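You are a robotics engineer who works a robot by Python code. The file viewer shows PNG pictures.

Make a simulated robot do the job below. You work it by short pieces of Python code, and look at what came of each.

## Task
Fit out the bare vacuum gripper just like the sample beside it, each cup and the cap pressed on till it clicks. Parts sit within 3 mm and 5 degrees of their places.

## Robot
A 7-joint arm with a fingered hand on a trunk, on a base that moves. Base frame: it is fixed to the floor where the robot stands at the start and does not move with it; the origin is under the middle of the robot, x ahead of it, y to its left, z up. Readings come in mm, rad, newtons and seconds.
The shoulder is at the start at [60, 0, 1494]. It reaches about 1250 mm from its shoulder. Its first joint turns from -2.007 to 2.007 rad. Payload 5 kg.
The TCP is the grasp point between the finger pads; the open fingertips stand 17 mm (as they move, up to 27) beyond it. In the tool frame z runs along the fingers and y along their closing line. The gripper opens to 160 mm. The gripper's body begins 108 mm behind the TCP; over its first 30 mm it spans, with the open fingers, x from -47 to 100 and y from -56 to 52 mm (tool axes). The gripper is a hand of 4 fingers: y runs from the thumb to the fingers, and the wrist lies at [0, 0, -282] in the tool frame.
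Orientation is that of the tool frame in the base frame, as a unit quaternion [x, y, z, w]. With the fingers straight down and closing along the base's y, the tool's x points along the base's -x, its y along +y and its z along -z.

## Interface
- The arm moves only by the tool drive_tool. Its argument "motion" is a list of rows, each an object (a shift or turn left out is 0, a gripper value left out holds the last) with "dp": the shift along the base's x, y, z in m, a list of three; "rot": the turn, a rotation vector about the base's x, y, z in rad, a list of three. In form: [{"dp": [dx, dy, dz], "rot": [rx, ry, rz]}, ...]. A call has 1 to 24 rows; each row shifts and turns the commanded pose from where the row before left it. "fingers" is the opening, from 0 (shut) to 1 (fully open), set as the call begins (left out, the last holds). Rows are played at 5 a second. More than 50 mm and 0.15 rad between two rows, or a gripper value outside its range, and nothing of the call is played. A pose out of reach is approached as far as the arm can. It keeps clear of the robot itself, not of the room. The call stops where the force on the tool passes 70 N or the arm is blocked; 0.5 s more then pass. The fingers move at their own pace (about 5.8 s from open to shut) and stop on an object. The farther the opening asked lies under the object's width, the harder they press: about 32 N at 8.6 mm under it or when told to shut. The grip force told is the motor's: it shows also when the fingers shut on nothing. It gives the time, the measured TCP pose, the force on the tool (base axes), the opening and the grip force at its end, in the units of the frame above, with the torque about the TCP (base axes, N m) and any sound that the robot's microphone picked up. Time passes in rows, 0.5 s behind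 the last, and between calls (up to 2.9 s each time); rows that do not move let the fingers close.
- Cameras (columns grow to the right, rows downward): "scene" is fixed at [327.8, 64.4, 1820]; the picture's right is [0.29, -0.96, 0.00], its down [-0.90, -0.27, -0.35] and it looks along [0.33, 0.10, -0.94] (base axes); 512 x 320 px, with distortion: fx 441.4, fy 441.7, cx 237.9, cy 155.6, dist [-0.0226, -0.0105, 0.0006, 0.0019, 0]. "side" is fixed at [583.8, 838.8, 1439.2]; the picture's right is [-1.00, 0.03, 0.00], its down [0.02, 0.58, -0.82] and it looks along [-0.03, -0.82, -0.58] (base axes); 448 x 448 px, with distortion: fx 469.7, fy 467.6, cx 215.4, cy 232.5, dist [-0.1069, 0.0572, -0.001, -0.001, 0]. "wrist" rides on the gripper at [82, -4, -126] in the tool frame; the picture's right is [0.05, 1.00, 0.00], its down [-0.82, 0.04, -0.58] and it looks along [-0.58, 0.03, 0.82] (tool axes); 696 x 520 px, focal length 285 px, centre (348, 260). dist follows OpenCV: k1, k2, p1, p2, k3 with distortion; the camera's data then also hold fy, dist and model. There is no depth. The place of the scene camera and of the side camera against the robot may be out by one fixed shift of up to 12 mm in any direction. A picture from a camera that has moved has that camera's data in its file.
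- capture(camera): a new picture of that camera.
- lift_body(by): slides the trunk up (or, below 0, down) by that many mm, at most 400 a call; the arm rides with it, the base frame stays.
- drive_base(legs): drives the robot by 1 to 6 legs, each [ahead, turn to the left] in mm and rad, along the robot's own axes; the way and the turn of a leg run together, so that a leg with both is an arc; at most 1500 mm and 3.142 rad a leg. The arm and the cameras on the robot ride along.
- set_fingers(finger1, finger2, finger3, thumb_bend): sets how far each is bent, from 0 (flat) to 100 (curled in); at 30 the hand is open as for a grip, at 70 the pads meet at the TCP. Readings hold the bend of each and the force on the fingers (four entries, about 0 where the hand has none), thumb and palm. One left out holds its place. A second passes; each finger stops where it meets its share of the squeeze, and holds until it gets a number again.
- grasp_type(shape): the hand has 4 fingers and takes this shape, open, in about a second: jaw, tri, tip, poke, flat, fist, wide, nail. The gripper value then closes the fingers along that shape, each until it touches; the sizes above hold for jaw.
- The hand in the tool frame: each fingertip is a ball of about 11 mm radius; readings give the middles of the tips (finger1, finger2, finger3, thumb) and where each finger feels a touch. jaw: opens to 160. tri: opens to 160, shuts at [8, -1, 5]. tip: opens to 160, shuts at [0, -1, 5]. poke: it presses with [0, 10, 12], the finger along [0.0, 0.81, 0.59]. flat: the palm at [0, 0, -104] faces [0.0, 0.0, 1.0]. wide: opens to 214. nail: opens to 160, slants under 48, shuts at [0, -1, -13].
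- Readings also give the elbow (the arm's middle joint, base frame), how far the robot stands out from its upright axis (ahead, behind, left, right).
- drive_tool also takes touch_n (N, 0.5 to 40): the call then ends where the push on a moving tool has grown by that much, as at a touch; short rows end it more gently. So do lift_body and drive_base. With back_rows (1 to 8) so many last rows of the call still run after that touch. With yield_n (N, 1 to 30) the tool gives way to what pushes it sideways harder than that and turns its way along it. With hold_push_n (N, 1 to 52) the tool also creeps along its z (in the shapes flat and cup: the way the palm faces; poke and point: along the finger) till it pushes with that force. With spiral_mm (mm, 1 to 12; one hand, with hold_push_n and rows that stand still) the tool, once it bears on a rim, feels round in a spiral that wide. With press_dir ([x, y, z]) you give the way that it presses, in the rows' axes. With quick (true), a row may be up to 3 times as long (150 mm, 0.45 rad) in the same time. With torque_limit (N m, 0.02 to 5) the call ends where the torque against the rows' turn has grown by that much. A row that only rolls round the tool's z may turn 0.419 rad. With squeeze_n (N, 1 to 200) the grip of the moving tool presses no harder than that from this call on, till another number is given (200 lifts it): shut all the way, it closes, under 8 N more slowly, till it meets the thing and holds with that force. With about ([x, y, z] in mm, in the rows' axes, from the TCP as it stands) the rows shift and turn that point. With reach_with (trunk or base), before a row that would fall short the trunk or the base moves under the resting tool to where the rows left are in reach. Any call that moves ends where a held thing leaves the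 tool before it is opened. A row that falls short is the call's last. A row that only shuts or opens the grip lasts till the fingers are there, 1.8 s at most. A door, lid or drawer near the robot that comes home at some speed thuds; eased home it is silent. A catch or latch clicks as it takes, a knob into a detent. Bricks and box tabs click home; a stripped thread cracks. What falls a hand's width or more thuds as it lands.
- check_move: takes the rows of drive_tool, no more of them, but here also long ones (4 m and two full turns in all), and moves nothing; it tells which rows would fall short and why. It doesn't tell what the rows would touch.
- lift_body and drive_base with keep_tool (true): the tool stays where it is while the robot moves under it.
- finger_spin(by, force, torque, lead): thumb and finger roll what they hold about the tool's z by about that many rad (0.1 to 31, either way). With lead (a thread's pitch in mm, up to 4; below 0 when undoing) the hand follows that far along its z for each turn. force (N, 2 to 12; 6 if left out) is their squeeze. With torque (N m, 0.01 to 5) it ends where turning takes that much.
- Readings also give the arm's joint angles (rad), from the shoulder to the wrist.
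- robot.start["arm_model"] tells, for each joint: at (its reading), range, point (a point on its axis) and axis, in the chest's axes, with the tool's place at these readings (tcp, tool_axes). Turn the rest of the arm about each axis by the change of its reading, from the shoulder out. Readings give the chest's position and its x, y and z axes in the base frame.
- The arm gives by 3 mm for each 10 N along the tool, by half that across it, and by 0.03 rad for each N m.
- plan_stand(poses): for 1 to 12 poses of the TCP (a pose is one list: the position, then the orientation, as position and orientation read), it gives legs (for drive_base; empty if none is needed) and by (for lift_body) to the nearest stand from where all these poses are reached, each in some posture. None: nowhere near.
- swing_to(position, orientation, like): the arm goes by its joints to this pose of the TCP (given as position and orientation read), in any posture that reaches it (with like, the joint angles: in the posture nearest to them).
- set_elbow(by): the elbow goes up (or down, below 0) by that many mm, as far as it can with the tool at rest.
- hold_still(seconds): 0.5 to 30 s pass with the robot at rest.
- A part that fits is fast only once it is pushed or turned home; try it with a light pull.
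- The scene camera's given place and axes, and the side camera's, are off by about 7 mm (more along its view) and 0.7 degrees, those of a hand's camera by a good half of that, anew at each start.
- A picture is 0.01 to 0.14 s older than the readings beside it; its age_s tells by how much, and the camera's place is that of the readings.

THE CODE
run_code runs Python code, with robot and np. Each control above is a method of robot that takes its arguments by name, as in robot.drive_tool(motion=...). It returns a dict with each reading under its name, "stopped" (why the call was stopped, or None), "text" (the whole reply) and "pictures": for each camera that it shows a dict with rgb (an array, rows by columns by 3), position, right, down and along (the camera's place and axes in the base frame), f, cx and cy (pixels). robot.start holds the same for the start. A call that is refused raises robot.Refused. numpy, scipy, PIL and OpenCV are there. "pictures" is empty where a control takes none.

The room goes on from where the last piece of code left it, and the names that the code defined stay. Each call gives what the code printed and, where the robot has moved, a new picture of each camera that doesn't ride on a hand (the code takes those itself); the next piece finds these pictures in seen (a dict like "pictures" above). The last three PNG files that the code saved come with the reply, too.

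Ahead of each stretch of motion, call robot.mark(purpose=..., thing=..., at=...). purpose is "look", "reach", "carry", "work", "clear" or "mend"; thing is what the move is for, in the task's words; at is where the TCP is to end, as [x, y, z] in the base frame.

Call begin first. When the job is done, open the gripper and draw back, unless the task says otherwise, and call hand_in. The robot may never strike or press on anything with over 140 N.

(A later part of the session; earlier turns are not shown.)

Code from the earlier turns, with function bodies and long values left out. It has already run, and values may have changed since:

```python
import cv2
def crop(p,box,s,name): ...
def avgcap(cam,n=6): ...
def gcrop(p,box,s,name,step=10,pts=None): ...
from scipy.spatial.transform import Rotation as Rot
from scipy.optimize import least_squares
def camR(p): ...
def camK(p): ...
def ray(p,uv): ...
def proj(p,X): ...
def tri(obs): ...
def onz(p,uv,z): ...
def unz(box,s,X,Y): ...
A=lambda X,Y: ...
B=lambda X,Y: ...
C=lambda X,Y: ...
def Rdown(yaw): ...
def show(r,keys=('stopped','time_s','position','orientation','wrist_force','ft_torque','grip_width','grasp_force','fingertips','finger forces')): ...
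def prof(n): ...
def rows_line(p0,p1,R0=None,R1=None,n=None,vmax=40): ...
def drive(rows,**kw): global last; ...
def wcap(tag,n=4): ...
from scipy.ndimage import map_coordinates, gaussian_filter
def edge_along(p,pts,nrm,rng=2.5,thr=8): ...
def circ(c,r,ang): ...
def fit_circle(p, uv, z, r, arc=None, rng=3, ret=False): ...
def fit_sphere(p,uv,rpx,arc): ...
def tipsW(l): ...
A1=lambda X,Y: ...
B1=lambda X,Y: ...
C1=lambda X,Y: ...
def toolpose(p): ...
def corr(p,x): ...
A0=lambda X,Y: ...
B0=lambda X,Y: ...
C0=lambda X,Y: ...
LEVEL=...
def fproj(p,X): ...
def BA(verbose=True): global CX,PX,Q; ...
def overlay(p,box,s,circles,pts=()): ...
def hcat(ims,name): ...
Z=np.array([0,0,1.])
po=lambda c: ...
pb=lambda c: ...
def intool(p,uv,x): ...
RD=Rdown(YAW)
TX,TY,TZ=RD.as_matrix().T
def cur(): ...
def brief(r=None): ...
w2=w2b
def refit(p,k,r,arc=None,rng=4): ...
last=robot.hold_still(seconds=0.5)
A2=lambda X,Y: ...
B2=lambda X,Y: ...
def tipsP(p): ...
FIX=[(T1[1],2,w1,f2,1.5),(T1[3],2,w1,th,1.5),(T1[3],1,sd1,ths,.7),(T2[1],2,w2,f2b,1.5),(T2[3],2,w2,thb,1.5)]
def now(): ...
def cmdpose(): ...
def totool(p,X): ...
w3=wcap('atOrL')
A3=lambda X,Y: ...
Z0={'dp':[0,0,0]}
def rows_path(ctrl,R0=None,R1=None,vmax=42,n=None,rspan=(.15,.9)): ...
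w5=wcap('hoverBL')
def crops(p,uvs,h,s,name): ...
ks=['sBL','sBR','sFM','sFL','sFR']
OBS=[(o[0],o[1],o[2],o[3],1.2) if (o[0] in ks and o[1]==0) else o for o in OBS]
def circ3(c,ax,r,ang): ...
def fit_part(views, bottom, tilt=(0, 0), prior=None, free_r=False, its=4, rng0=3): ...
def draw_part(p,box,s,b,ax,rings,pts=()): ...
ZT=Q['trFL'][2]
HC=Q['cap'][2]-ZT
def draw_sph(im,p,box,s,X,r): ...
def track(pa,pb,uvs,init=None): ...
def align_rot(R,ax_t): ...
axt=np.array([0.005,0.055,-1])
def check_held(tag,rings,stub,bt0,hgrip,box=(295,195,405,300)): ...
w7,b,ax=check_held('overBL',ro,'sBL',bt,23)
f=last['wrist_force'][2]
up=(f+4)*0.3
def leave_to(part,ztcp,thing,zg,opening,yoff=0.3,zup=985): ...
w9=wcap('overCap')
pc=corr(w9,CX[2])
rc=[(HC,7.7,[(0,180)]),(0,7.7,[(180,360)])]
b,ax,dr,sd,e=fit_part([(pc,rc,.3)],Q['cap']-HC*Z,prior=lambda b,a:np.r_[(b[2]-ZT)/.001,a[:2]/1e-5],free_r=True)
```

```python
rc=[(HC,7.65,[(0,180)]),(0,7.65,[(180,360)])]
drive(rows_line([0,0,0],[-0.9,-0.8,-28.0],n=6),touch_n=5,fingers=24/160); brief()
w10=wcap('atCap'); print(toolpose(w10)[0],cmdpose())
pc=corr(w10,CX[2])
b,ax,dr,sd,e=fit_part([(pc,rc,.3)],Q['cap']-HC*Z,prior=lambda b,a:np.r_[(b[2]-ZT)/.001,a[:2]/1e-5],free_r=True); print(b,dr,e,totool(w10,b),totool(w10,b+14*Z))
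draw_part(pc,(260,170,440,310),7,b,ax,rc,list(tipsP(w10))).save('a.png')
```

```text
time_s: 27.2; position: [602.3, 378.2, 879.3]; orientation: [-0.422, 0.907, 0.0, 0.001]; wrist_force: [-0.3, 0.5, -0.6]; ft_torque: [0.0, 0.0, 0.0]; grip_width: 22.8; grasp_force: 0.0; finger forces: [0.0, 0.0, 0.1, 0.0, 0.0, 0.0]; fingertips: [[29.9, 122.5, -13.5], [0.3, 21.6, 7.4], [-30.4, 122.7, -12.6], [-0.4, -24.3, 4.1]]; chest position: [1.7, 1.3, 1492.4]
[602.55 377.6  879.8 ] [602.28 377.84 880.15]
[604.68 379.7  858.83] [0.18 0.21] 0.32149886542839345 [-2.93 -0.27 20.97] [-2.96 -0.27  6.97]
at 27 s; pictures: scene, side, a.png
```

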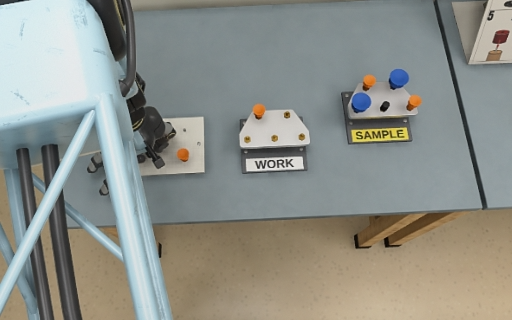

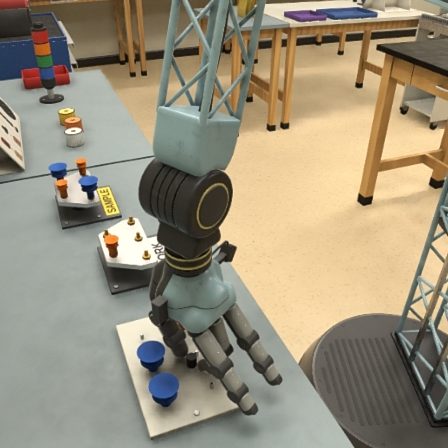

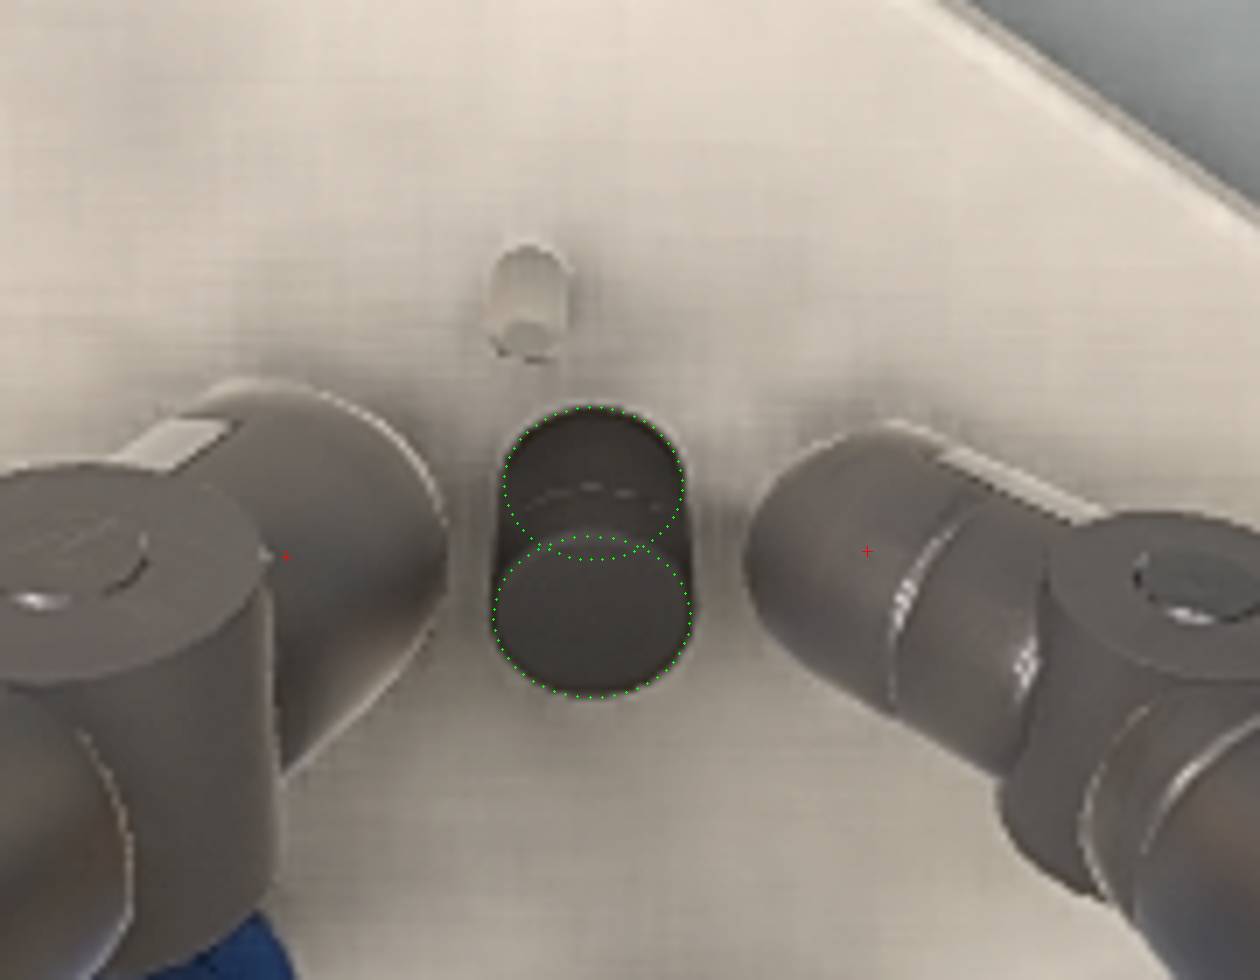

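```python
w10=wcap('atCap2'); print(toolpose(w10)[0])
pc=corr(w10,CX[2])
overlay(pc,(0,20,560,460),3,po(Q['orR'])+pb(Q['blueL'])+pb(Q['blueM'])+[(Q['cap'],7.65,'lime')],[Q[k] for k in('pinFM','scrL','scrR','trFL','trBL','trBR','pinBR')]).save('a.png')
```

```text
[602.55 377.6  879.8 ]
at 27 s; pictures: a.png
```

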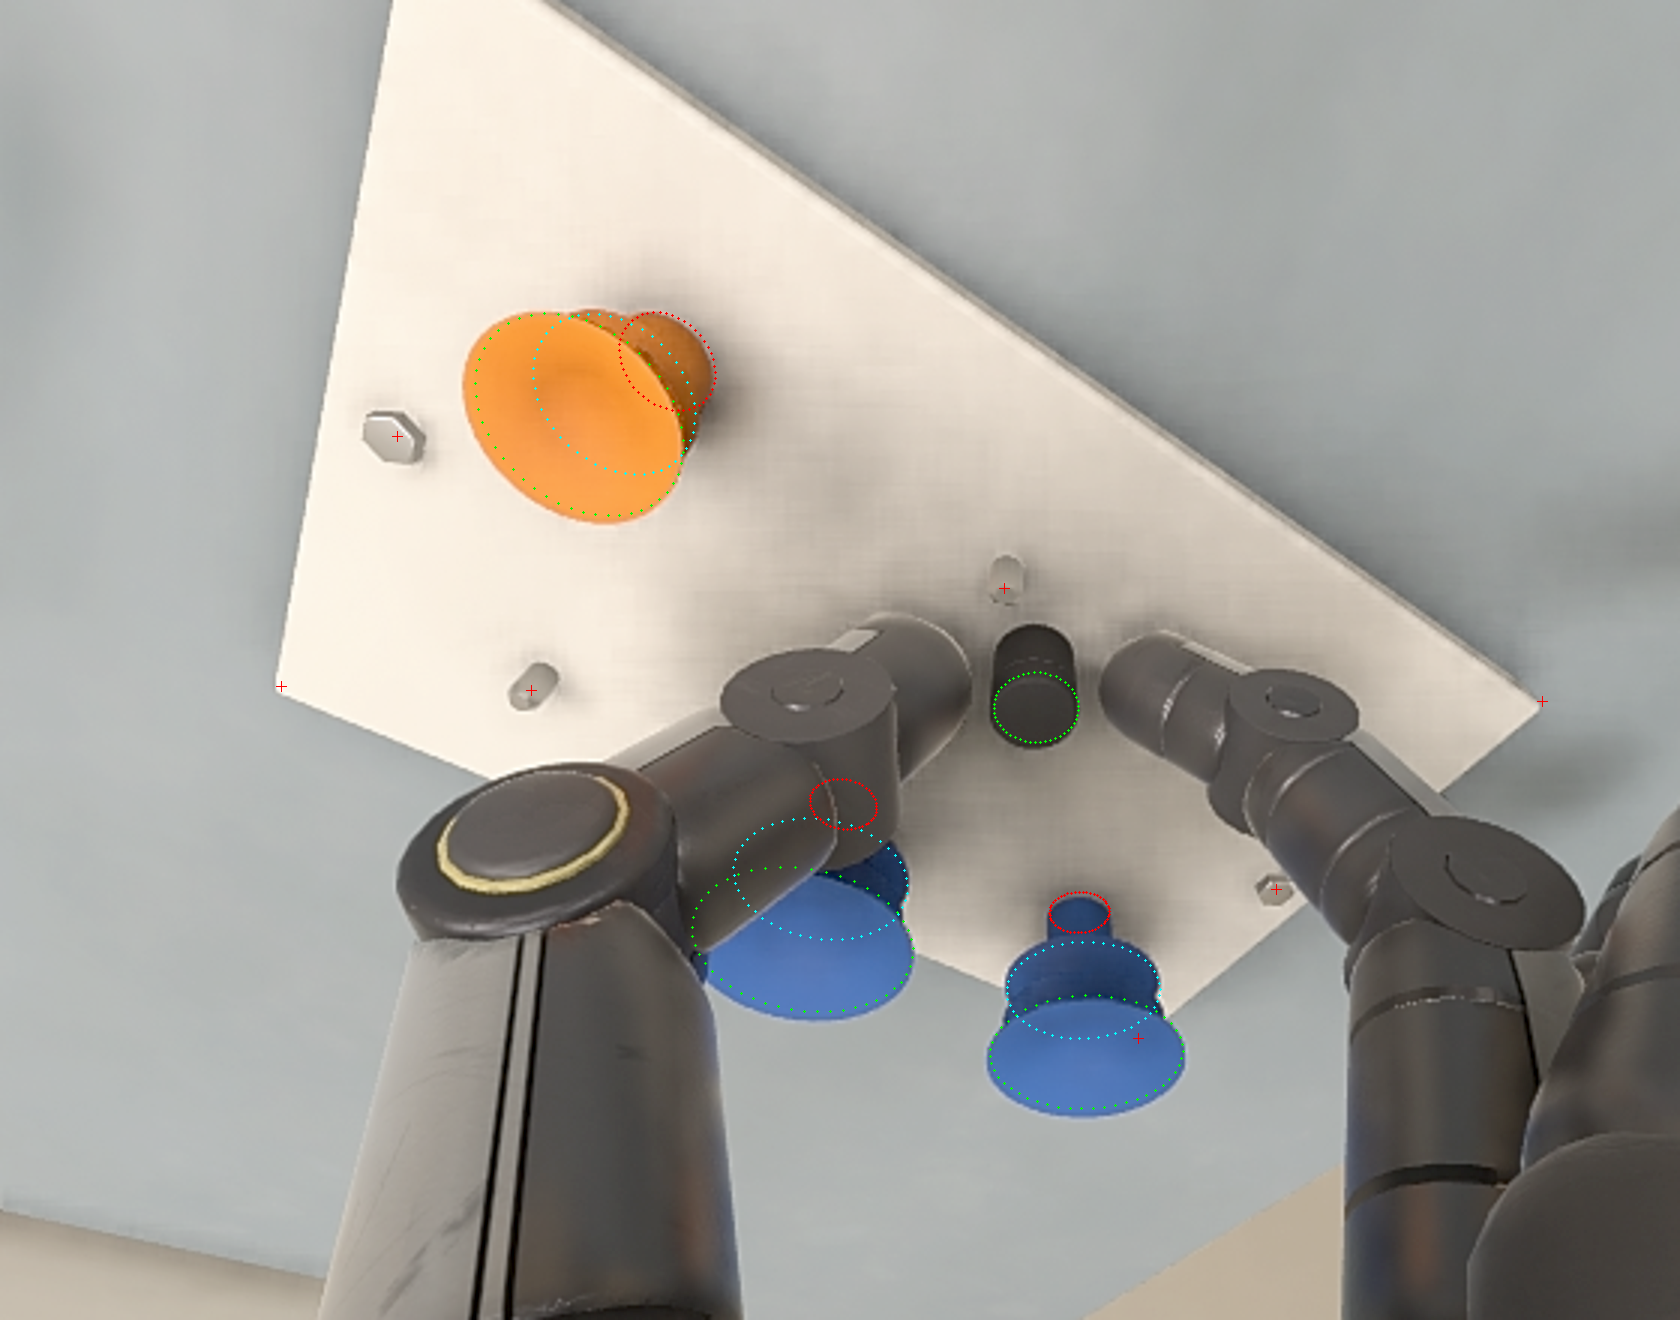

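```python
import inspect
def pcorr(p): return corr(p,CX[2]+np.r_[PX.get(id(p),np.zeros(6)),0])
def ortho(pc,X,half,res=.3):
    g=np.arange(-half,half+1e-6,res); xx,yy=np.meshgrid(g,g)
    uv=fproj(pc,np.stack([xx.ravel()+X[0],yy.ravel()+X[1],np.full(xx.size,X[2])],1))
    if uv.min()<1 or uv[:,0].max()>694 or uv[:,1].max()>518: return None
    gr=pc['rgb'].astype(np.float32).mean(2)
    return map_coordinates(gr,[uv[:,1],uv[:,0]],order=1).reshape(xx.shape).astype(np.float32)
def match(ref,uvref,z,p,half=6,srch=3.6,res=.3):
    rc_=pcorr(ref); pc=pcorr(p); X=onz(rc_,uvref,z)
    a=ortho(rc_,X,half,res); b=ortho(pc,X,half+srch,res)
    if a is None or b is None: return None,0
    m=cv2.matchTemplate(b,a,cv2.TM_CCOEFF_NORMED); i,j=np.unravel_index(m.argmax(),m.shape)
    if min(i,j)<1 or max(i,j)>=m.shape[0]-1: return None,0
    pk=lambda l,c,r:.5*(l-r)/(l-2*c+r)
    d=(np.array([j+pk(*m[i,j-1:j+2]),i+pk(*m[i-1:i+2,j])])-(m.shape[0]-1)/2)*res
    return fproj(pc,X+np.r_[d,0])[0],m.max()
def getobs(k,p): return [o[3] for o in OBS if o[0]==k and o[2] is p][0]
def tray_obs(p):
    out=[]
    for k,ref in[('scrL',w2),('scrR',w2),('trFL',w2),('trBR',w2),('trFR',w5),('pinBR',w2),('pinFM',w2)]:
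        uv,s=match(ref,getobs(k,ref),Q[k][2],p,half=3.6 if k[:3]=='pin' else 6)
        if s>.9 and k[:3]!='pin': out.append((k,2,p,uv,.3))
    return out
for p in(w9,w10):
    o=tray_obs(p); print([(x[0],x[3]) for x in o]); OBS+=o
    for k,r,arc in[('orR',13.5,[(40,260)]),('cap',7.7,[(0,180)]),('blueL',21,[(-30,210)]),('blueM',21,[(-20,140)])]: OBS.append((k,2,p,refit(p,k,r,arc),.25 if k!='blueM' else .4))
for k,uv in {'sFR':(180+202/4-.5,104/4-.5),'sFM':(180+677/4-.5,453/4-.5),'sBR':(180+255/4-.5,687/4-.5),'sFL':(180+1025/4-.5,708/4-.5)}.items(): OBS.append((k,2,w7,uv,.35))
for k in('wbFL','scrR','trFR'):
    uv,s=match(w5,getobs(k,w5),Q[k][2],w7); print(k,uv,s)
    if s>.9: OBS.append((k,2,w7,uv,.3))
PSIG=np.array([.6,.6,.6,.8,.8,.8])
def BA(verbose=True):
    global CX,Q,PX
    names=sorted({o[0] for o in OBS}); ix={n:i for i,n in enumerate(names)}
    X0=np.array([Q[n] if n in Q else tri([(o[2],o[3]) for o in OBS if o[0]==n])[0] for n in names])
    pics={id(o[2]):(o[1],o[2]) for o in OBS+FIX}; wid=[i for i,(k,p) in pics.items() if k==2]; nw=len(wid)
    grp={i:[o for o in OBS if id(o[2])==i] for i in pics}
    def res(x):
        c=x[:21].reshape(3,7); px=x[21:21+6*nw].reshape(nw,6); X=x[21+6*nw:].reshape(-1,3); r=[]
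        for i,(k,p) in pics.items():
            if not grp[i]: continue
            q=corr(p,c[k]+(np.r_[px[wid.index(i)],0] if k==2 else 0)); g=grp[i]
            r.append(((fproj(q,X[[ix[o[0]] for o in g]])-np.array([o[3] for o in g]))/np.array([o[4] for o in g])[:,None]).ravel())
        for Xf,k,p,uv,s in FIX: r.append((fproj(corr(p,c[k]),Xf)[0]-uv)/s)
        r+= [c[0]/[8,8,9,9,9,9,3],c[1]/[8,8,9,9,9,9,3],c[2]/[2.5,2.5,3.5,5,5,5,3],(px/PSIG).ravel()]
        for L in LEVEL:
            z=X[[ix[n] for n in L if n in ix],2]; r.append((z-z.mean())/.1)
        return np.concatenate(r)
    f=least_squares(res,np.r_[CX.ravel(),np.zeros(6*nw),X0.ravel()],loss='soft_l1',x_scale='jac')
    CX=f.x[:21].reshape(3,7); PX=dict(zip(wid,f.x[21:21+6*nw].reshape(nw,6))); Q=dict(zip(names,f.x[21+6*nw:].reshape(-1,3)))
    sd=np.sqrt(np.diag(np.linalg.inv(f.jac.T@f.jac)))
    print('rms',np.sqrt(np.mean(f.fun**2)),'max',abs(f.fun).max()); print(CX); print('sd wrist',sd[14:21])
    for i in wid: print(pics[i][1].get('tag'),PX[i])
    if verbose:
        for n in names: print(n,Q[n],end='; ')
    for Xf,k,p,uv,s in FIX: print('fix',fproj(corr(p,CX[k]),Xf)[0]-uv)
BA()
def truepose(p):
    t,R=toolpose(p); a=corr(p,CX[2]); b=pcorr(p); D=camR(b).T@camR(a)
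    return b['position']+D@(t-a['position']),D@R
def totool(p,X):
    t,R=truepose(p); return R.T@(np.array(X)-t)
print(truepose(w10)[0],totool(w10,Q['cap']),totool(w3,Q['orL']))
```

```text
[('scrR', array([157.24, 144.18])), ('trFL', array([496.09, 227.75])), ('trBR', array([118.36, 222.25]))]
orR [617.76 299.53 891.25] 13.373875986709226 [216.13 135.44] 0.04265582430437398
cap [603.35 378.4  878.84] 7.836701774449084 [344.66 226.24] 0.05920863316730607
blueL [640.27 445.02 899.1 ] 20.986692761989698 [360.04 334.61] 0.10298317114653877
blueM [661.95 383.78 899.1 ] 21.129773858939622 [275.71 297.23] 0.07945997475417954
[('scrR', array([128.81, 165.61])), ('trFL', array([513.54, 255.04])), ('trBR', array([ 90.31, 249.5 ]))]
orR [619.24 299.08 891.25] 13.707379887038766 [191.   161.35] 0.0355142619102633
cap [604.51 379.48 878.84] 7.988902210547991 [344.08 257.57] 0.0628216547982472
blueL [642.41 447.77 899.1 ] 21.51177124350308 [361.49 373.76] 0.09272037897991403
blueM [664.56 384.97 899.1 ] 21.791313607166362 [265.87 336.47] 0.09739844802699338
wbFL [479.56  83.28] 0.98649144
scrR [490.81 232.68] 0.96956736
trFR [547.18 158.84] 0.9899901
rms 0.49215255137099845 max 2.5082235847806564
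[[ 0.94 -0.7   7.45  4.82 16.66 -5.74  0.48]
 [-0.36  3.09 -4.77  3.14 -4.78 -2.69 -0.65]
 [ 0.58 -3.11 -2.14  1.08 -6.16  0.37  0.21]]
sd wrist [0.54 0.56 1.08 2.08 1.85 1.44 2.57]
None [-0.04  0.18 -0.19  0.23 -0.    0.17]
aboveOrL [ 0.66 -0.07  0.63  0.1  -0.2   0.06]
nearOrL2 [-0.29  0.19 -0.26 -0.29  0.53 -0.15]
atOrL [-0.59 -0.1  -0.08  0.03  0.09  0.04]
hoverBL [-0.02 -0.01  0.26  0.01 -0.11 -0.06]
overCap [-0.04  0.43 -0.97  0.13  0.   -0.24]
atCap2 [ 0.15 -0.86  1.   -0.14 -0.51  0.27]
overBL [ 0.26 -0.04 -0.25 -0.01  0.1  -0.05]
Sb1 [825.42 -46.74 951.11]; Sb2 [ 908.05 -115.36  951.11]; SbFL [764.07 -52.6  855.79]; SbFR [ 814.35 -193.51  855.8 ]; So1 [887.05 -54.81 943.55]; So2 [ 865.63 -160.07  943.56]; SscrFL [814.71 -46.41 859.88]; blueL [640.68 445.56 899.25]; blueM [662.47 384.07 899.22]; cap [603.47 378.71 878.98]; orL [574.48 422.02 891.5 ]; orR [617.92 299.49 891.52]; pinBR [683.79 322.59 867.26]; pinFM [597.05 360.8  867.27]; sBL [746.25 161.49 923.46]; sBR [767.61 101.26 923.47]; sFL [684.81 169.53 923.45]; sFM [704.92 113.11 923.46]; sFR [724.92  56.56 923.47]; scrL [596.57 464.71 862.02]; scrR [662.12 279.77 862.02]; trBL [658.27 498.8  858.81]; trBR [731.63 291.97 858.82]; trFL [526.83 451.99 858.8 ]; trFR [600.53 245.15 858.79]; wbBL [750.34 207.16 855.81]; wbFL [624.26 163.3  855.81]; wbFR [674.28  22.96 855.81]; wscrFL [674.6  169.7  859.88]; fix [-1.21  0.09]
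fix [-0.62  0.37]
fix [ 0.09 -0.1 ]
fix [0.96 0.29]
fix [ 0.78 -1.57]
[602.29 377.62 878.47] [-1.59 -0.2  -0.51] [ 1.19  0.58 -2.94]
at 27 s; pictures: none, as the robot has not moved
```

```python
TRAY={'orR':(13.5,[(40,260)]),'blueL':(21,[(-30,210)]),'blueM':(21,[(-20,140)])}
def locate(p,obs):
    X=np.array([o[0] for o in obs]); U=np.array([o[1] for o in obs])
    f=least_squares(lambda x:np.r_[((fproj(corr(p,CX[2]+np.r_[x,0]),X)-U)/.25).ravel(),x/PSIG],np.zeros(6),loss='soft_l1')
    PX[id(p)]=f.x; print('located',len(obs),f.x[:3],'res',abs(f.fun[:-6]).max().round(1),'tcp',truepose(p)[0])
def locate_tray(p,cups):
    obs=[(Q[o[0]],o[3]) for o in tray_obs(p)]; pc=corr(p,CX[2])
    for k in cups:
        c,rr,uv,e=fit_circle(pc,proj(pc,Q[k])[0],Q[k][2],*TRAY[k],4)
        if e<.15 and abs(rr-TRAY[k][0])<1: obs.append((Q[k],uv))
    locate(p,obs)
drive([{'dp':[0.0009,0.0010,0]}]); brief()
w11=wcap('atCap3',3); locate_tray(w11,['orR','blueL','blueM']); d=totool(w11,Q['cap']); print(d)
if abs(d[0])<.8 and abs(d[1]+.3)<1.2:
    drive([Z0],fingers=0,squeeze_n=16); brief()
    w12=wcap('heldCap',3); locate_tray(w12,['orR','blueL','blueM']); t,R=truepose(w12)
    rc2=[(HC,7.7,[(25,155),(215,325)]),(0,7.7,[(205,335)])]
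    b,ax,dr,sd,e=fit_part([(pcorr(w12),rc2,.3)],Q['cap']-(HC-1)*Z,prior=lambda b,a:((b+14*a-Q['cap'])@TX)/.3); print(b,totool(w12,b),np.degrees(R.T@ax),e)
    draw_part(pcorr(w12),(280,190,410,300),8,b,ax,rc2).save('a.png')
```

```text
time_s: 27.7; position: [603.9, 378.8, 878.8]; orientation: [-0.422, 0.907, 0.0, 0.001]; wrist_force: [0.7, 0.7, 0.6]; ft_torque: [-0.01, -0.02, 0.04]; grip_width: 22.8; grasp_force: 0.0; finger forces: [0.0, 0.1, 0.0, 0.1, 0.5, 0.0]; fingertips: [[29.9, 122.5, -13.5], [0.3, 21.6, 7.4], [-30.4, 122.7, -12.6], [-0.4, -24.3, 4.1]]; touch: [-, -, -, [3.2, -26.7, 19.0]]; chest position: [1.8, 1.3, 1492.4]
located 6 [-1.76 -0.19  0.47] res 0.8 tcp [602.95 378.85 877.88]
[-0.23 -0.49 -1.1 ]
time_s: 29.0; position: [603.9, 378.8, 878.8]; orientation: [-0.422, 0.907, 0.0, 0.001]; wrist_force: [0.2, -0.1, 0.7]; mean force: [-0.2, 0.08, 0.45]; ft_torque: [-0.02, -0.02, -0.01]; grip_width: 12.6; grasp_force: 15.4; finger forces: [0.1, 13.9, 0.1, 0.0, 13.8, 0.0]; fingertips: [[29.9, 112.9, -5.5], [1.0, 15.3, 6.5], [-29.8, 113.3, -4.9], [0.1, -17.8, 2.8]]; touch: [-, [0.3, 6.2, 4.9], -, [0.6, -8.5, 3.4]]; chest position: [1.8, 1.2, 1492.4]
located 6 [-1.51  0.31  0.82] res 0.8 tcp [603.07 379.43 877.82]
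[603.14 378.71 861.36] [ 0.57 -0.52 16.46] [  1.56   0.67 -57.27] 0.30447327363555426
at 29 s; pictures: scene, side, a.png
```

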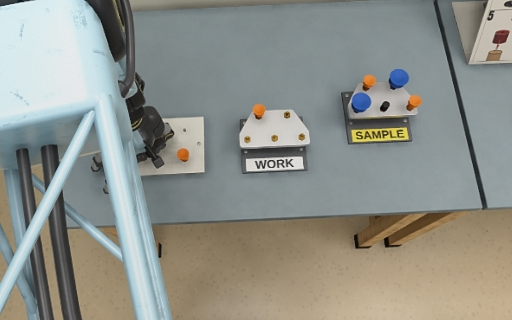

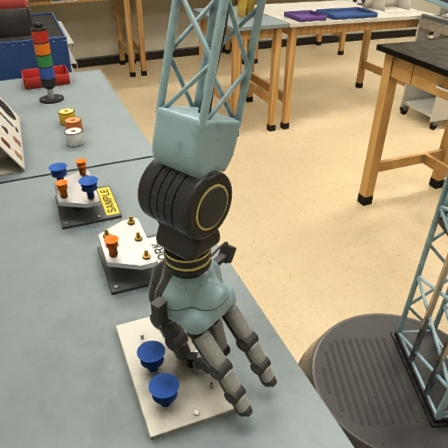

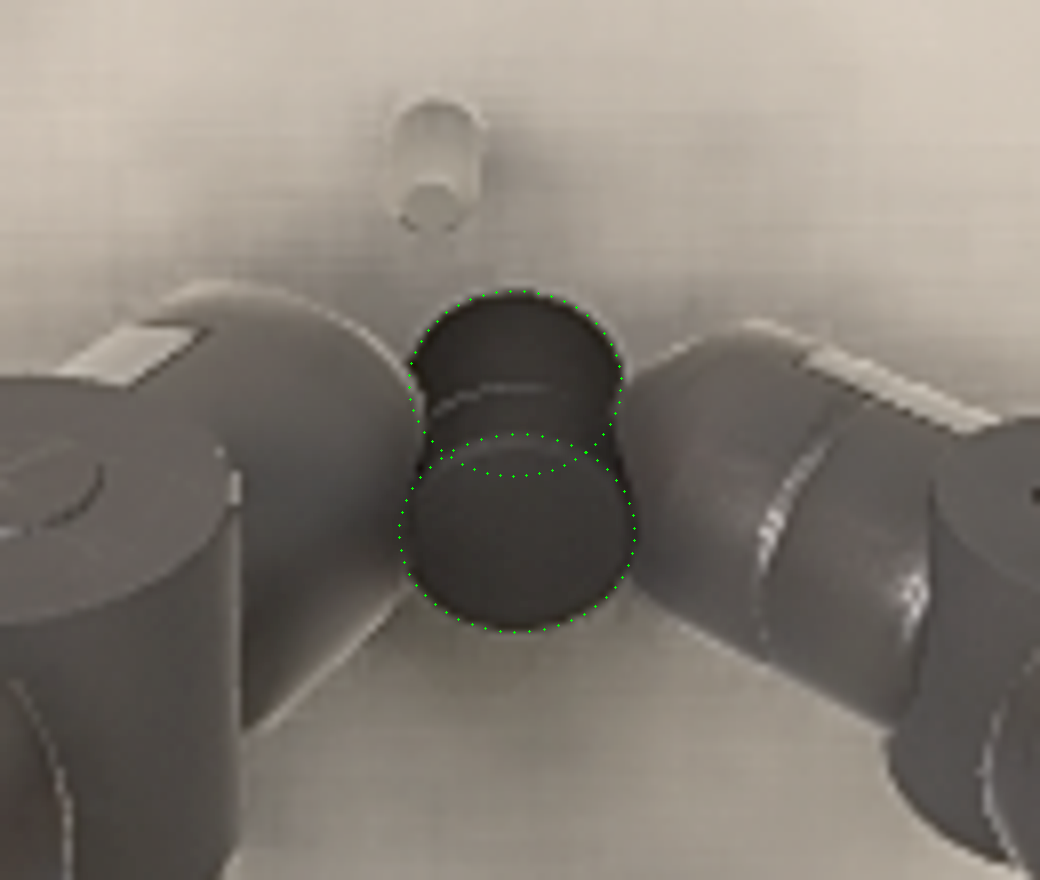

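```python
ZT=Q['trFL'][2]
rc2=[(HC,7.7,[(25,155)]),(HC,7.4,[(225,315)]),(0,7.7,[(200,340)])]
b,ax,dr,sd,e=fit_part([(pcorr(w11),rc2,.3)],Q['cap']-HC*Z,prior=lambda b,a:np.r_[(b[2]-ZT)/.001,a[:2]/1e-5,(b-Q['cap'])[:2]/.01],free_r=True,rng0=1.8); print(b,dr,e)
rc2=[(h,r+d,a) for (h,r,a),d in zip(rc2,dr)]
t,R=truepose(w12)
for rings in(rc2,[rc2[0],rc2[2]]):
    b,ax,dr,sd,e=fit_part([(pcorr(w12),rings,.3)],Q['cap']-(HC-2)*Z,prior=lambda b,a:totool(w12,b+13*a)[0]/.3,rng0=1.8); print(b,totool(w12,b),np.degrees(R.T@ax),sd,e)
def carry_to(stub,thing,zh,zend,R1=None,off=np.zeros(3),ztop=990):
    a=cmdpose(); g=np.r_[Q[stub][:2],zh]+off
    robot.mark(purpose='carry',thing=thing,at=[round(g[0]),round(g[1]),zend])
    drive(rows_path([a,a+[0,0,30],np.r_[a[:2],ztop-5],np.r_[g[:2]*.9+a[:2]*.1,ztop+5],g],now()[1],R1,vmax=38)); brief()
carry_to('sFM','cap',962,929,ztop=985)
w13=wcap('hoverFM',3)
overlay(corr(w13,CX[2]),(150,40,550,360),3,[],[Q[k] for k in Q if k[0] in 'sw']).save('b.png')
hcat([overlay(corr(w,CX[2]),(320,220,370,275),11,[]) for w in(w11,w12,w13)],'a.png')
```

```text
[603.47 378.71 858.8 ] [ 0.33  0.33 -0.49] 0.33203459328300444
[603.03 378.54 860.48] [ 0.78 -0.55 17.34] [ -0.23   0.81 -57.29] [0.15 0.18 0.34 0.01 0.01] 0.3339715646100632
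[603.34 378.83 859.54] [ 0.36 -0.6  18.29] [ -1.54   1.25 -57.26] [0.15 0.17 0.41 0.01 0.01] 0.33207551191595924
time_s: 32.7; position: [705.5, 112.5, 962.8]; orientation: [-0.422, 0.907, 0.001, 0.002]; wrist_force: [0.5, 0.7, 0.4]; ft_torque: [0.03, 0.02, 0.01]; grip_width: 12.5; grasp_force: 15.9; finger forces: [0.0, 13.9, 0.0, 0.0, 13.9, 0.0]; fingertips: [[30.1, 99.8, 3.1], [1.0, 15.3, 6.5], [-30.1, 100.4, 3.5], [0.1, -17.8, 2.8]]; touch: [-, [-0.5, 7.3, 5.3], -, [-0.2, -8.4, 3.0]]; chest position: [1.6, 0.9, 1492.2]
at 33 s; pictures: scene, side, b.png, a.png
```

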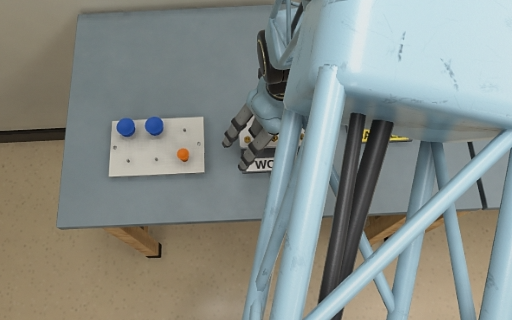

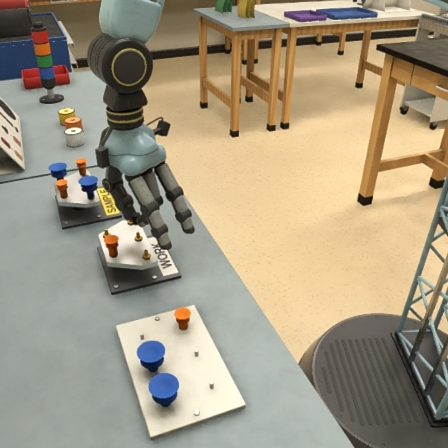

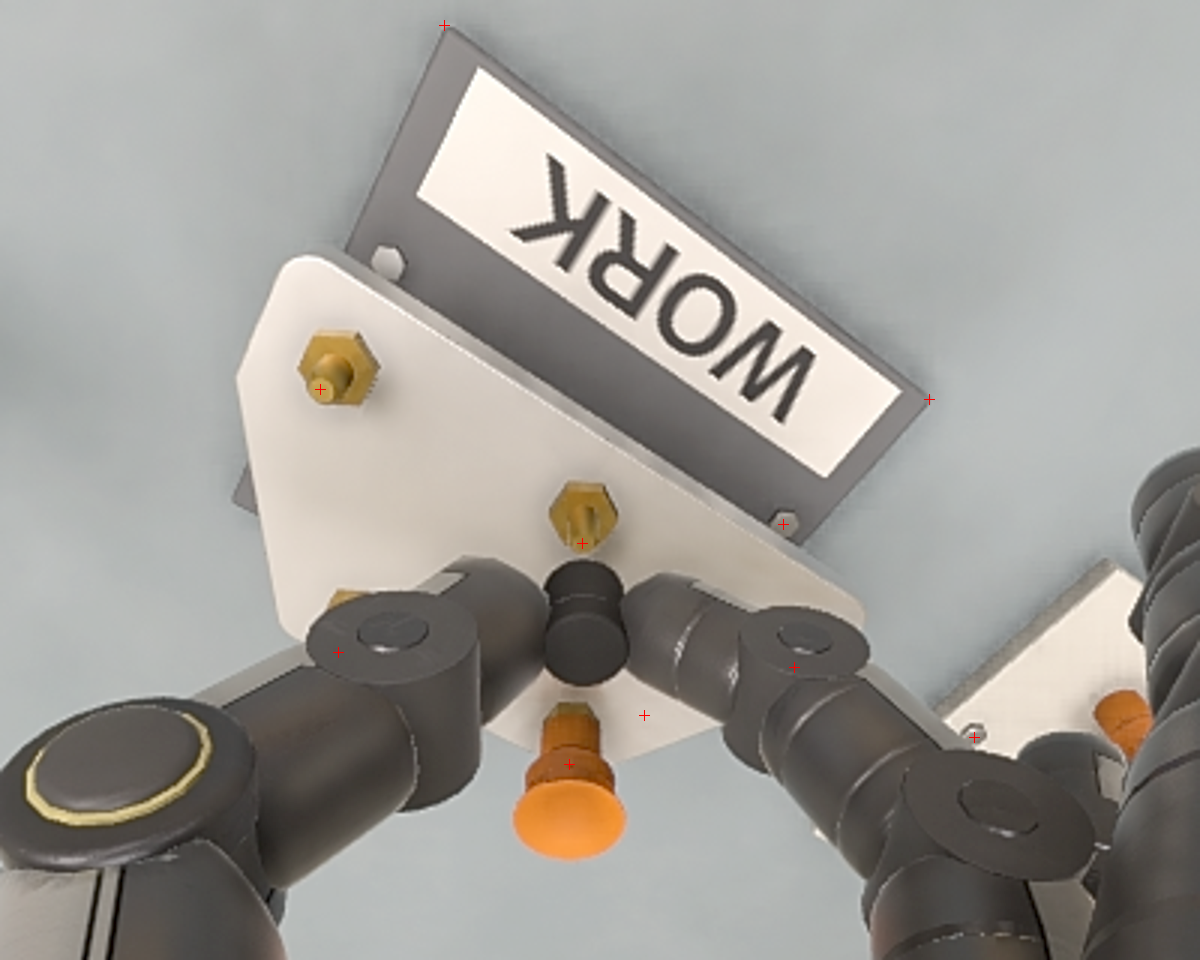

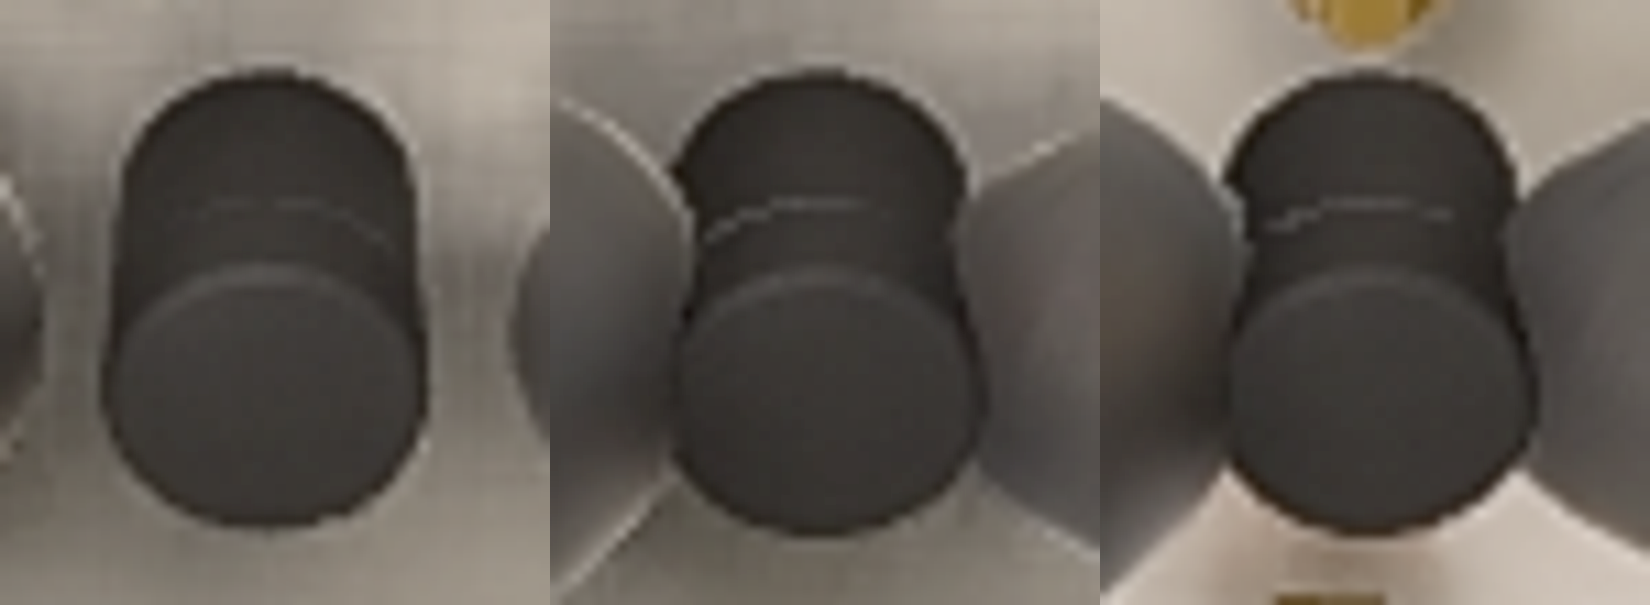

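```python
ZB=Q['wbFL'][2]
lab=[(w5,(100+1478/4,40+150/4)),(w5,(100+1360/4,40+303/4)),(w5,(100+1280/4,40+110/4)),(w7,(180+830/4,165/4)),(w7,(180+720/4,100/4))]
B13=lambda X,Y:unz((150,40),3,X,Y)
# add this view to the fit
for i,(ref,uv) in enumerate(lab):
    OBS.append(('lab%d'%i,2,ref,uv,.2)); Q['lab%d'%i]=onz(pcorr(ref),uv,ZB)
    for p in(w5,w7,w13):
        if p is ref: continue
        u,s=match(ref,uv,ZB,p,half=9 if i>1 else 5); print(i,p['tag'],u,round(s,2))
        if s>.9: OBS.append(('lab%d'%i,2,p,u,.2))
LEVEL.append(['lab%d'%i for i in range(5)])
pl=[(w7,(180+50/4,148/4)),(w7,(180+160/4,688/4)),(w7,(180+1120/4,640/4)),(w7,(180+1005/4,803/4))]
for i,(ref,uv) in enumerate(pl):
    OBS.append(('pl%d'%i,2,ref,uv,.2)); Q['pl%d'%i]=onz(pcorr(ref),uv,907.4)
    for p in([w13] if i==0 else [w5]):
        u,s=match(ref,uv,907.4,p,half=8); print('pl',i,p['tag'],u,round(s,2))
        if s>.9: OBS.append(('pl%d'%i,2,p,u,.4))
LEVEL.append(['pl%d'%i for i in range(4)])
pc=corr(w13,CX[2])
print(fit_circle(pc,proj(pc,Q['sBL']+20.4*Z)[0],943.8,13.5,[(-30,210)]))
print(crops(w13,[proj(pc,Q[k])[0] for k in('sFM','sFR','wbFR','wbFL')],16,11,'a.png'))
```

```text
0 overBL [469.68  79.34] 0.99
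0 hoverFM [450.97 170.55] 0.98
1 overBL [439.07 119.78] 0.99
1 hoverFM [425.68 199.32] 0.99
2 overBL [418.03  68.53] 1.0
2 hoverFM [406.7  163.46] 1.0
3 hoverBL [391.55  41.92] 1.0
3 hoverFM [381.16 144.65] 0.99
4 hoverBL None 0
4 hoverFM None 0
pl 0 hoverFM [228.45 165.68] 0.99
pl 1 hoverBL [235.58 160.37] 1.0
pl 2 hoverBL [455.88 153.35] 0.92
pl 3 hoverBL [428.29 191.95] 0.96
(array([745.6 , 161.31, 943.8 ]), np.float64(13.394524833260085), array([339.33, 313.15]), 0.08531971683045292)
[(328, 205), (240, 153), (282, 32), (443, 157)]
at 33 s; pictures: t.png, a.png
```

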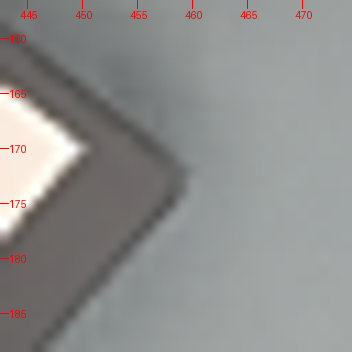

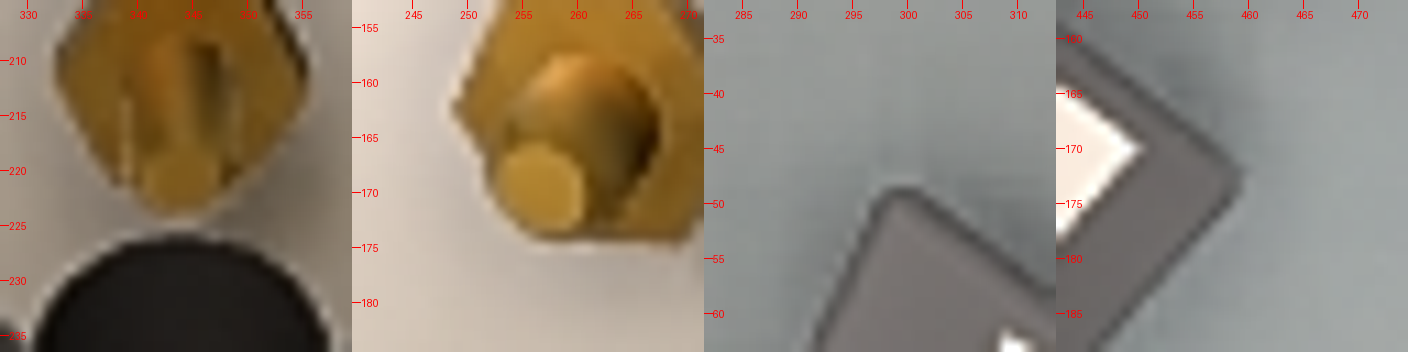

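```python
OBS+=[('sFM',2,w13,(343.8,220.9),.25),('sFR',2,w13,(256.6,169.8),.25)]
BA(); ZB=Q['lab0'][2]; ZP=Q['pl0'][2]; ZT=Q['trFL'][2]
FEAT=[(ref,uv,ZB,9 if i>1 else 5) for i,(ref,uv) in enumerate(lab)]+[(ref,uv,ZP,8) for ref,uv in pl]
FEAT+=[(w13,B13(478,68),ZB,5),(w13,B13(417,195),ZB,5),(w13,B13(560,210),ZB,9),(w13,B13(630,270),ZB,9),(w13,B13(295,258),ZP,8)]
def locate_work(p,stubs=()):
    PX.pop(id(p),None); obs=[]
    for ref,uv,z,h in FEAT:
        u,s=match(ref,uv,z,p,half=h)
        if s>.95: obs.append((onz(pcorr(ref),uv,z),u))
    nz=sum(o[0][2]>900 for o in obs); locate(p,obs)
    pc=pcorr(p); n=len(obs)
    for k in stubs:
        c,rr,uv,e=fit_circle(pc,proj(pc,Q[k])[0],Q[k][2],2.2,None,1.2)
        if e<.12 and np.linalg.norm(c-Q[k])<.7: obs.append((Q[k],uv)); print(k,c-Q[k],round(rr,2),end=' ')
    print('plate feats',nz)
    if len(obs)>n: locate(p,obs)
def held(tag,rings,stub,bt0,hgrip,stubs=(),box=(290,190,400,300),x0=0):
    w=wcap(tag,3); locate_work(w,stubs); t,R=truepose(w); pc=pcorr(w)
    b,ax,dr,sd,e=fit_part([(pc,rings,.3)],t+R@bt0,tilt=(R@axt)[:2],prior=lambda b,a:(totool(w,b+hgrip*a)[0]-x0)/.15,rng0=2)
    print('bottom in tool',totool(w,b),'axis in tool',np.degrees(R.T@ax)[:2],'| off stub',b-Q[stub],'(nominal',t+R@bt0-Q[stub],') lean',np.degrees(ax[:2]),'fit',round(e,2),'cmd',cmdpose())
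    s_=avgcap('side',3); sdc=corr(s_,CX[1]); u,v=proj(sdc,Q[stub])[0].astype(int)
    hcat([draw_part(pc,box,7,b,ax,rings,[Q[k] for k in ks]),draw_part(sdc,(u-25,v-38,u+25,v+22),12,b,ax,[],[Q[stub]])],'a.png')
    return w,b,ax
bt=np.array([0.4,-0.6,17.8]); axt=np.array([-0.012,0.017,-1])
t,R=truepose(w13); R=Rot.from_matrix(R); R1=align_rot(R,axt); g=Q['sFM']+4*Z-R1.apply(bt); print(t,cmdpose(),g)
drive(rows_line(t,g,R,R1,n=5),touch_n=4); brief()
w14,b,ax=held('overFM',rc2,'sFM',bt,13,['sFR'])
```

```text
rms 0.4702134451183155 max 2.487349714398685
[[ 0.75 -0.71  7.51  4.81 16.52 -5.74  0.48]
 [-0.36  3.15 -4.66  3.07 -4.78 -2.67 -0.68]
 [ 0.54 -3.14 -2.09  1.24 -6.36  0.34  0.04]]
sd wrist [0.54 0.56 1.08 2.03 1.81 1.39 2.54]
None [-0.04  0.15 -0.16  0.21  0.02  0.18]
aboveOrL [ 0.65 -0.06  0.62  0.1  -0.19  0.06]
nearOrL2 [-0.29  0.21 -0.29 -0.3   0.54 -0.14]
atOrL [-0.59 -0.08 -0.11  0.03  0.09  0.05]
hoverBL [ 0.02  0.    0.33  0.   -0.28 -0.09]
overCap [-0.03  0.45 -0.98  0.13  0.   -0.24]
atCap2 [ 0.16 -0.83  0.99 -0.14 -0.5   0.28]
overBL [ 0.3  -0.02 -0.19 -0.    0.02 -0.03]
hoverFM [-0.09 -0.07 -0.09  0.02  0.21 -0.04]
Sb1 [825.39 -46.69 951.14]; Sb2 [ 908.02 -115.31  951.15]; SbFL [764.05 -52.55 855.84]; SbFR [ 814.33 -193.45  855.85]; So1 [887.02 -54.75 943.59]; So2 [ 865.6  -160.02  943.59]; SscrFL [814.69 -46.35 859.93]; blueL [640.67 445.55 899.29]; blueM [662.45 384.07 899.26]; cap [603.46 378.71 879.02]; lab0 [629.3  156.55 857.27]; lab1 [657.43 166.49 857.28]; lab2 [654.97 129.85 857.29]; lab3 [663.55 105.56 857.28]; lab4 [672.92  88.82 857.28]; orL [574.48 422.01 891.53]; orR [617.91 299.52 891.56]; pinBR [683.74 322.63 867.33]; pinFM [597.04 360.81 867.34]; pl0 [745.1   45.4  905.83]; pl1 [786.2   94.45 905.83]; pl2 [666.3  178.5  905.83]; pl3 [693.06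 191.63 905.83]; sBL [746.19 161.54 923.51]; sBR [767.54 101.35 923.53]; sFL [684.8  169.57 923.51]; sFM [704.93 113.15 923.51]; sFR [724.92  56.7  923.53]; scrL [596.56 464.71 862.07]; scrR [662.08 279.82 862.07]; trBL [658.25 498.8  858.86]; trBR [731.58 292.02 858.87]; trFL [526.83 451.98 858.85]; trFR [600.52 245.2  858.84]; wbBL [750.31 207.2  855.86]; wbFL [624.27 163.36 855.86]; wbFR [674.26  23.01 855.86]; wscrFL [674.58 169.75 859.93]; fix [-1.2   0.09]
fix [-0.63  0.37]
fix [ 0.09 -0.09]
fix [0.97 0.29]
fix [ 0.77 -1.56]
[704.65 113.76 961.24] [704.72 113.61 962.22] [704.82 113.48 945.32]
time_s: 34.2; position: [705.0, 112.1, 945.2]; orientation: [-0.421, 0.907, 0.011, 0.002]; wrist_force: [-1.0, 0.4, -0.6]; ft_torque: [-0.01, 0.02, 0.02]; grip_width: 12.5; grasp_force: 15.8; finger forces: [0.0, 14.1, 0.0, 0.0, 14.1, 0.0]; fingertips: [[30.1, 99.8, 3.1], [1.0, 15.3, 6.5], [-30.1, 100.4, 3.5], [0.1, -17.8, 2.8]]; touch: [-, [0.2, 6.8, 5.2], -, [0.1, -7.8, 3.7]]; chest position: [1.8, 0.7, 1492.1]
located 10 [0.69 0.95 1.12] res 1.7 tcp [704.16 113.37 944.32]
sFR [ 0.02 -0.28  0.  ] 2.44 plate feats 2
located 11 [0.81 1.02 1.14] res 1.3 tcp [704.12 113.46 944.32]
bottom in tool [ 0.35 -0.44 18.17] axis in tool [-0.53  0.58] | off stub [-0.8   0.16  2.63] (nominal [-0.7   0.02  3.  ] ) lean [ 0.22 -0.51] fit 0.35 cmd [704.7  112.73 946.07]
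at 34 s; pictures: scene, side, a.png
```

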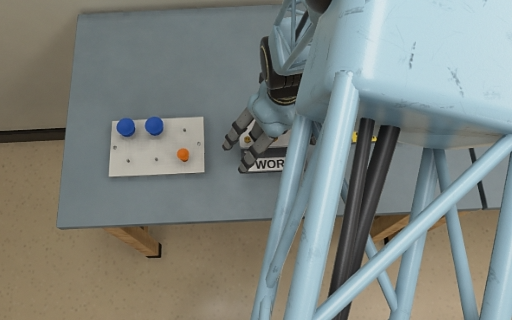

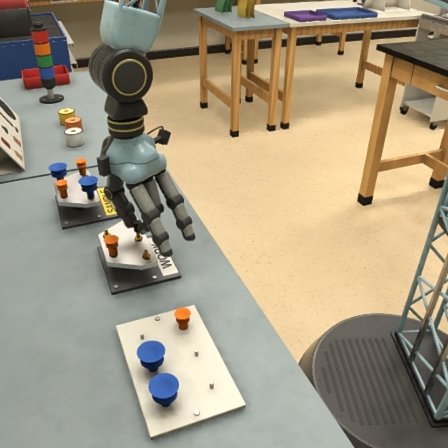

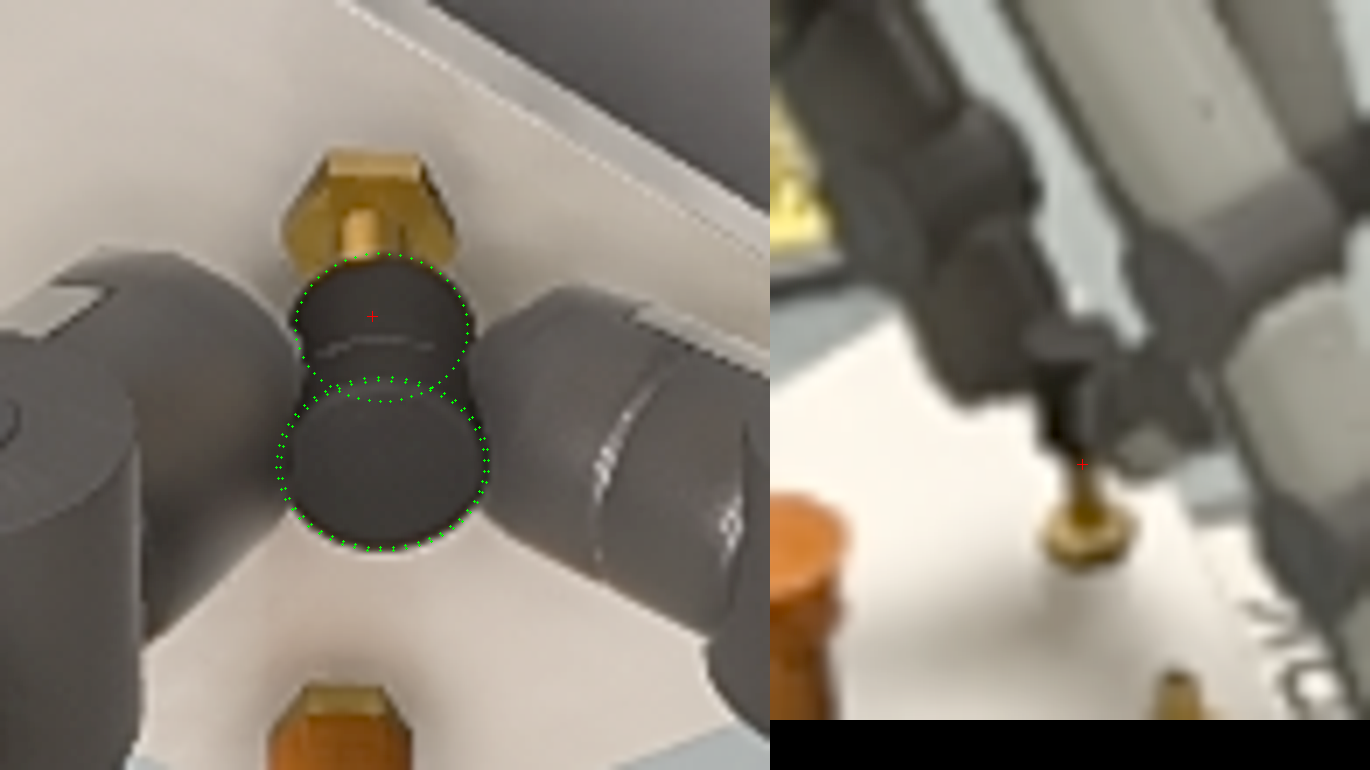

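```python
robot.mark(purpose='work',thing='cap',at=[705,113,929])
drive([{'dp':[0.0007,-0.0002,-0.001]}]+[{'dp':[0,0,-0.002]}]*10,touch_n=8); brief(); print(last['stopped'])
w15,b,ax=held('onFM',rc2[:2],'sFM',bt,13,['sFR'])
```

```text
time_s: 37.2; position: [705.1, 113.6, 929.0]; orientation: [-0.421, 0.907, 0.012, 0.001]; wrist_force: [-0.5, -0.8, 1.5]; ft_torque: [0.02, 0.03, 0.02]; grip_width: 12.7; grasp_force: 15.9; finger forces: [0.1, 15.5, 0.0, 0.0, 14.9, 0.1]; fingertips: [[30.1, 99.8, 3.1], [1.0, 15.3, 6.5], [-30.1, 100.4, 3.5], [0.1, -17.8, 2.8]]; touch: [-, [0.0, 8.0, 4.6], -, [0.0, -7.6, 3.5]]; chest position: [1.7, 0.9, 1492.1]; heard: snap; stopped in row 11: the force on the tool changed by as much as was asked; the commanded pose now lies on the row's line, as far along as the tool got
stopped in row 11: the force on the tool changed by as much as was asked; the commanded pose now lies on the row's line, as far along as the tool got
located 10 [0.6  0.33 1.36] res 1.2 tcp [705.52 113.72 927.41]
sFR [ 0.07 -0.08  0.  ] 2.43 plate feats 2
located 11 [0.64 0.32 1.4 ] res 1.0 tcp [705.51 113.74 927.38]
bottom in tool [ 0.09 -0.34 17.98] axis in tool [-0.38  1.07] | off stub [  0.62   0.74 -14.12] (nominal [  0.62   0.33 -13.95] ) lean [-0.03 -0.37] fit 0.31 cmd [705.71 112.73 928.94]
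at 37 s; pictures: scene, side, a.png
```

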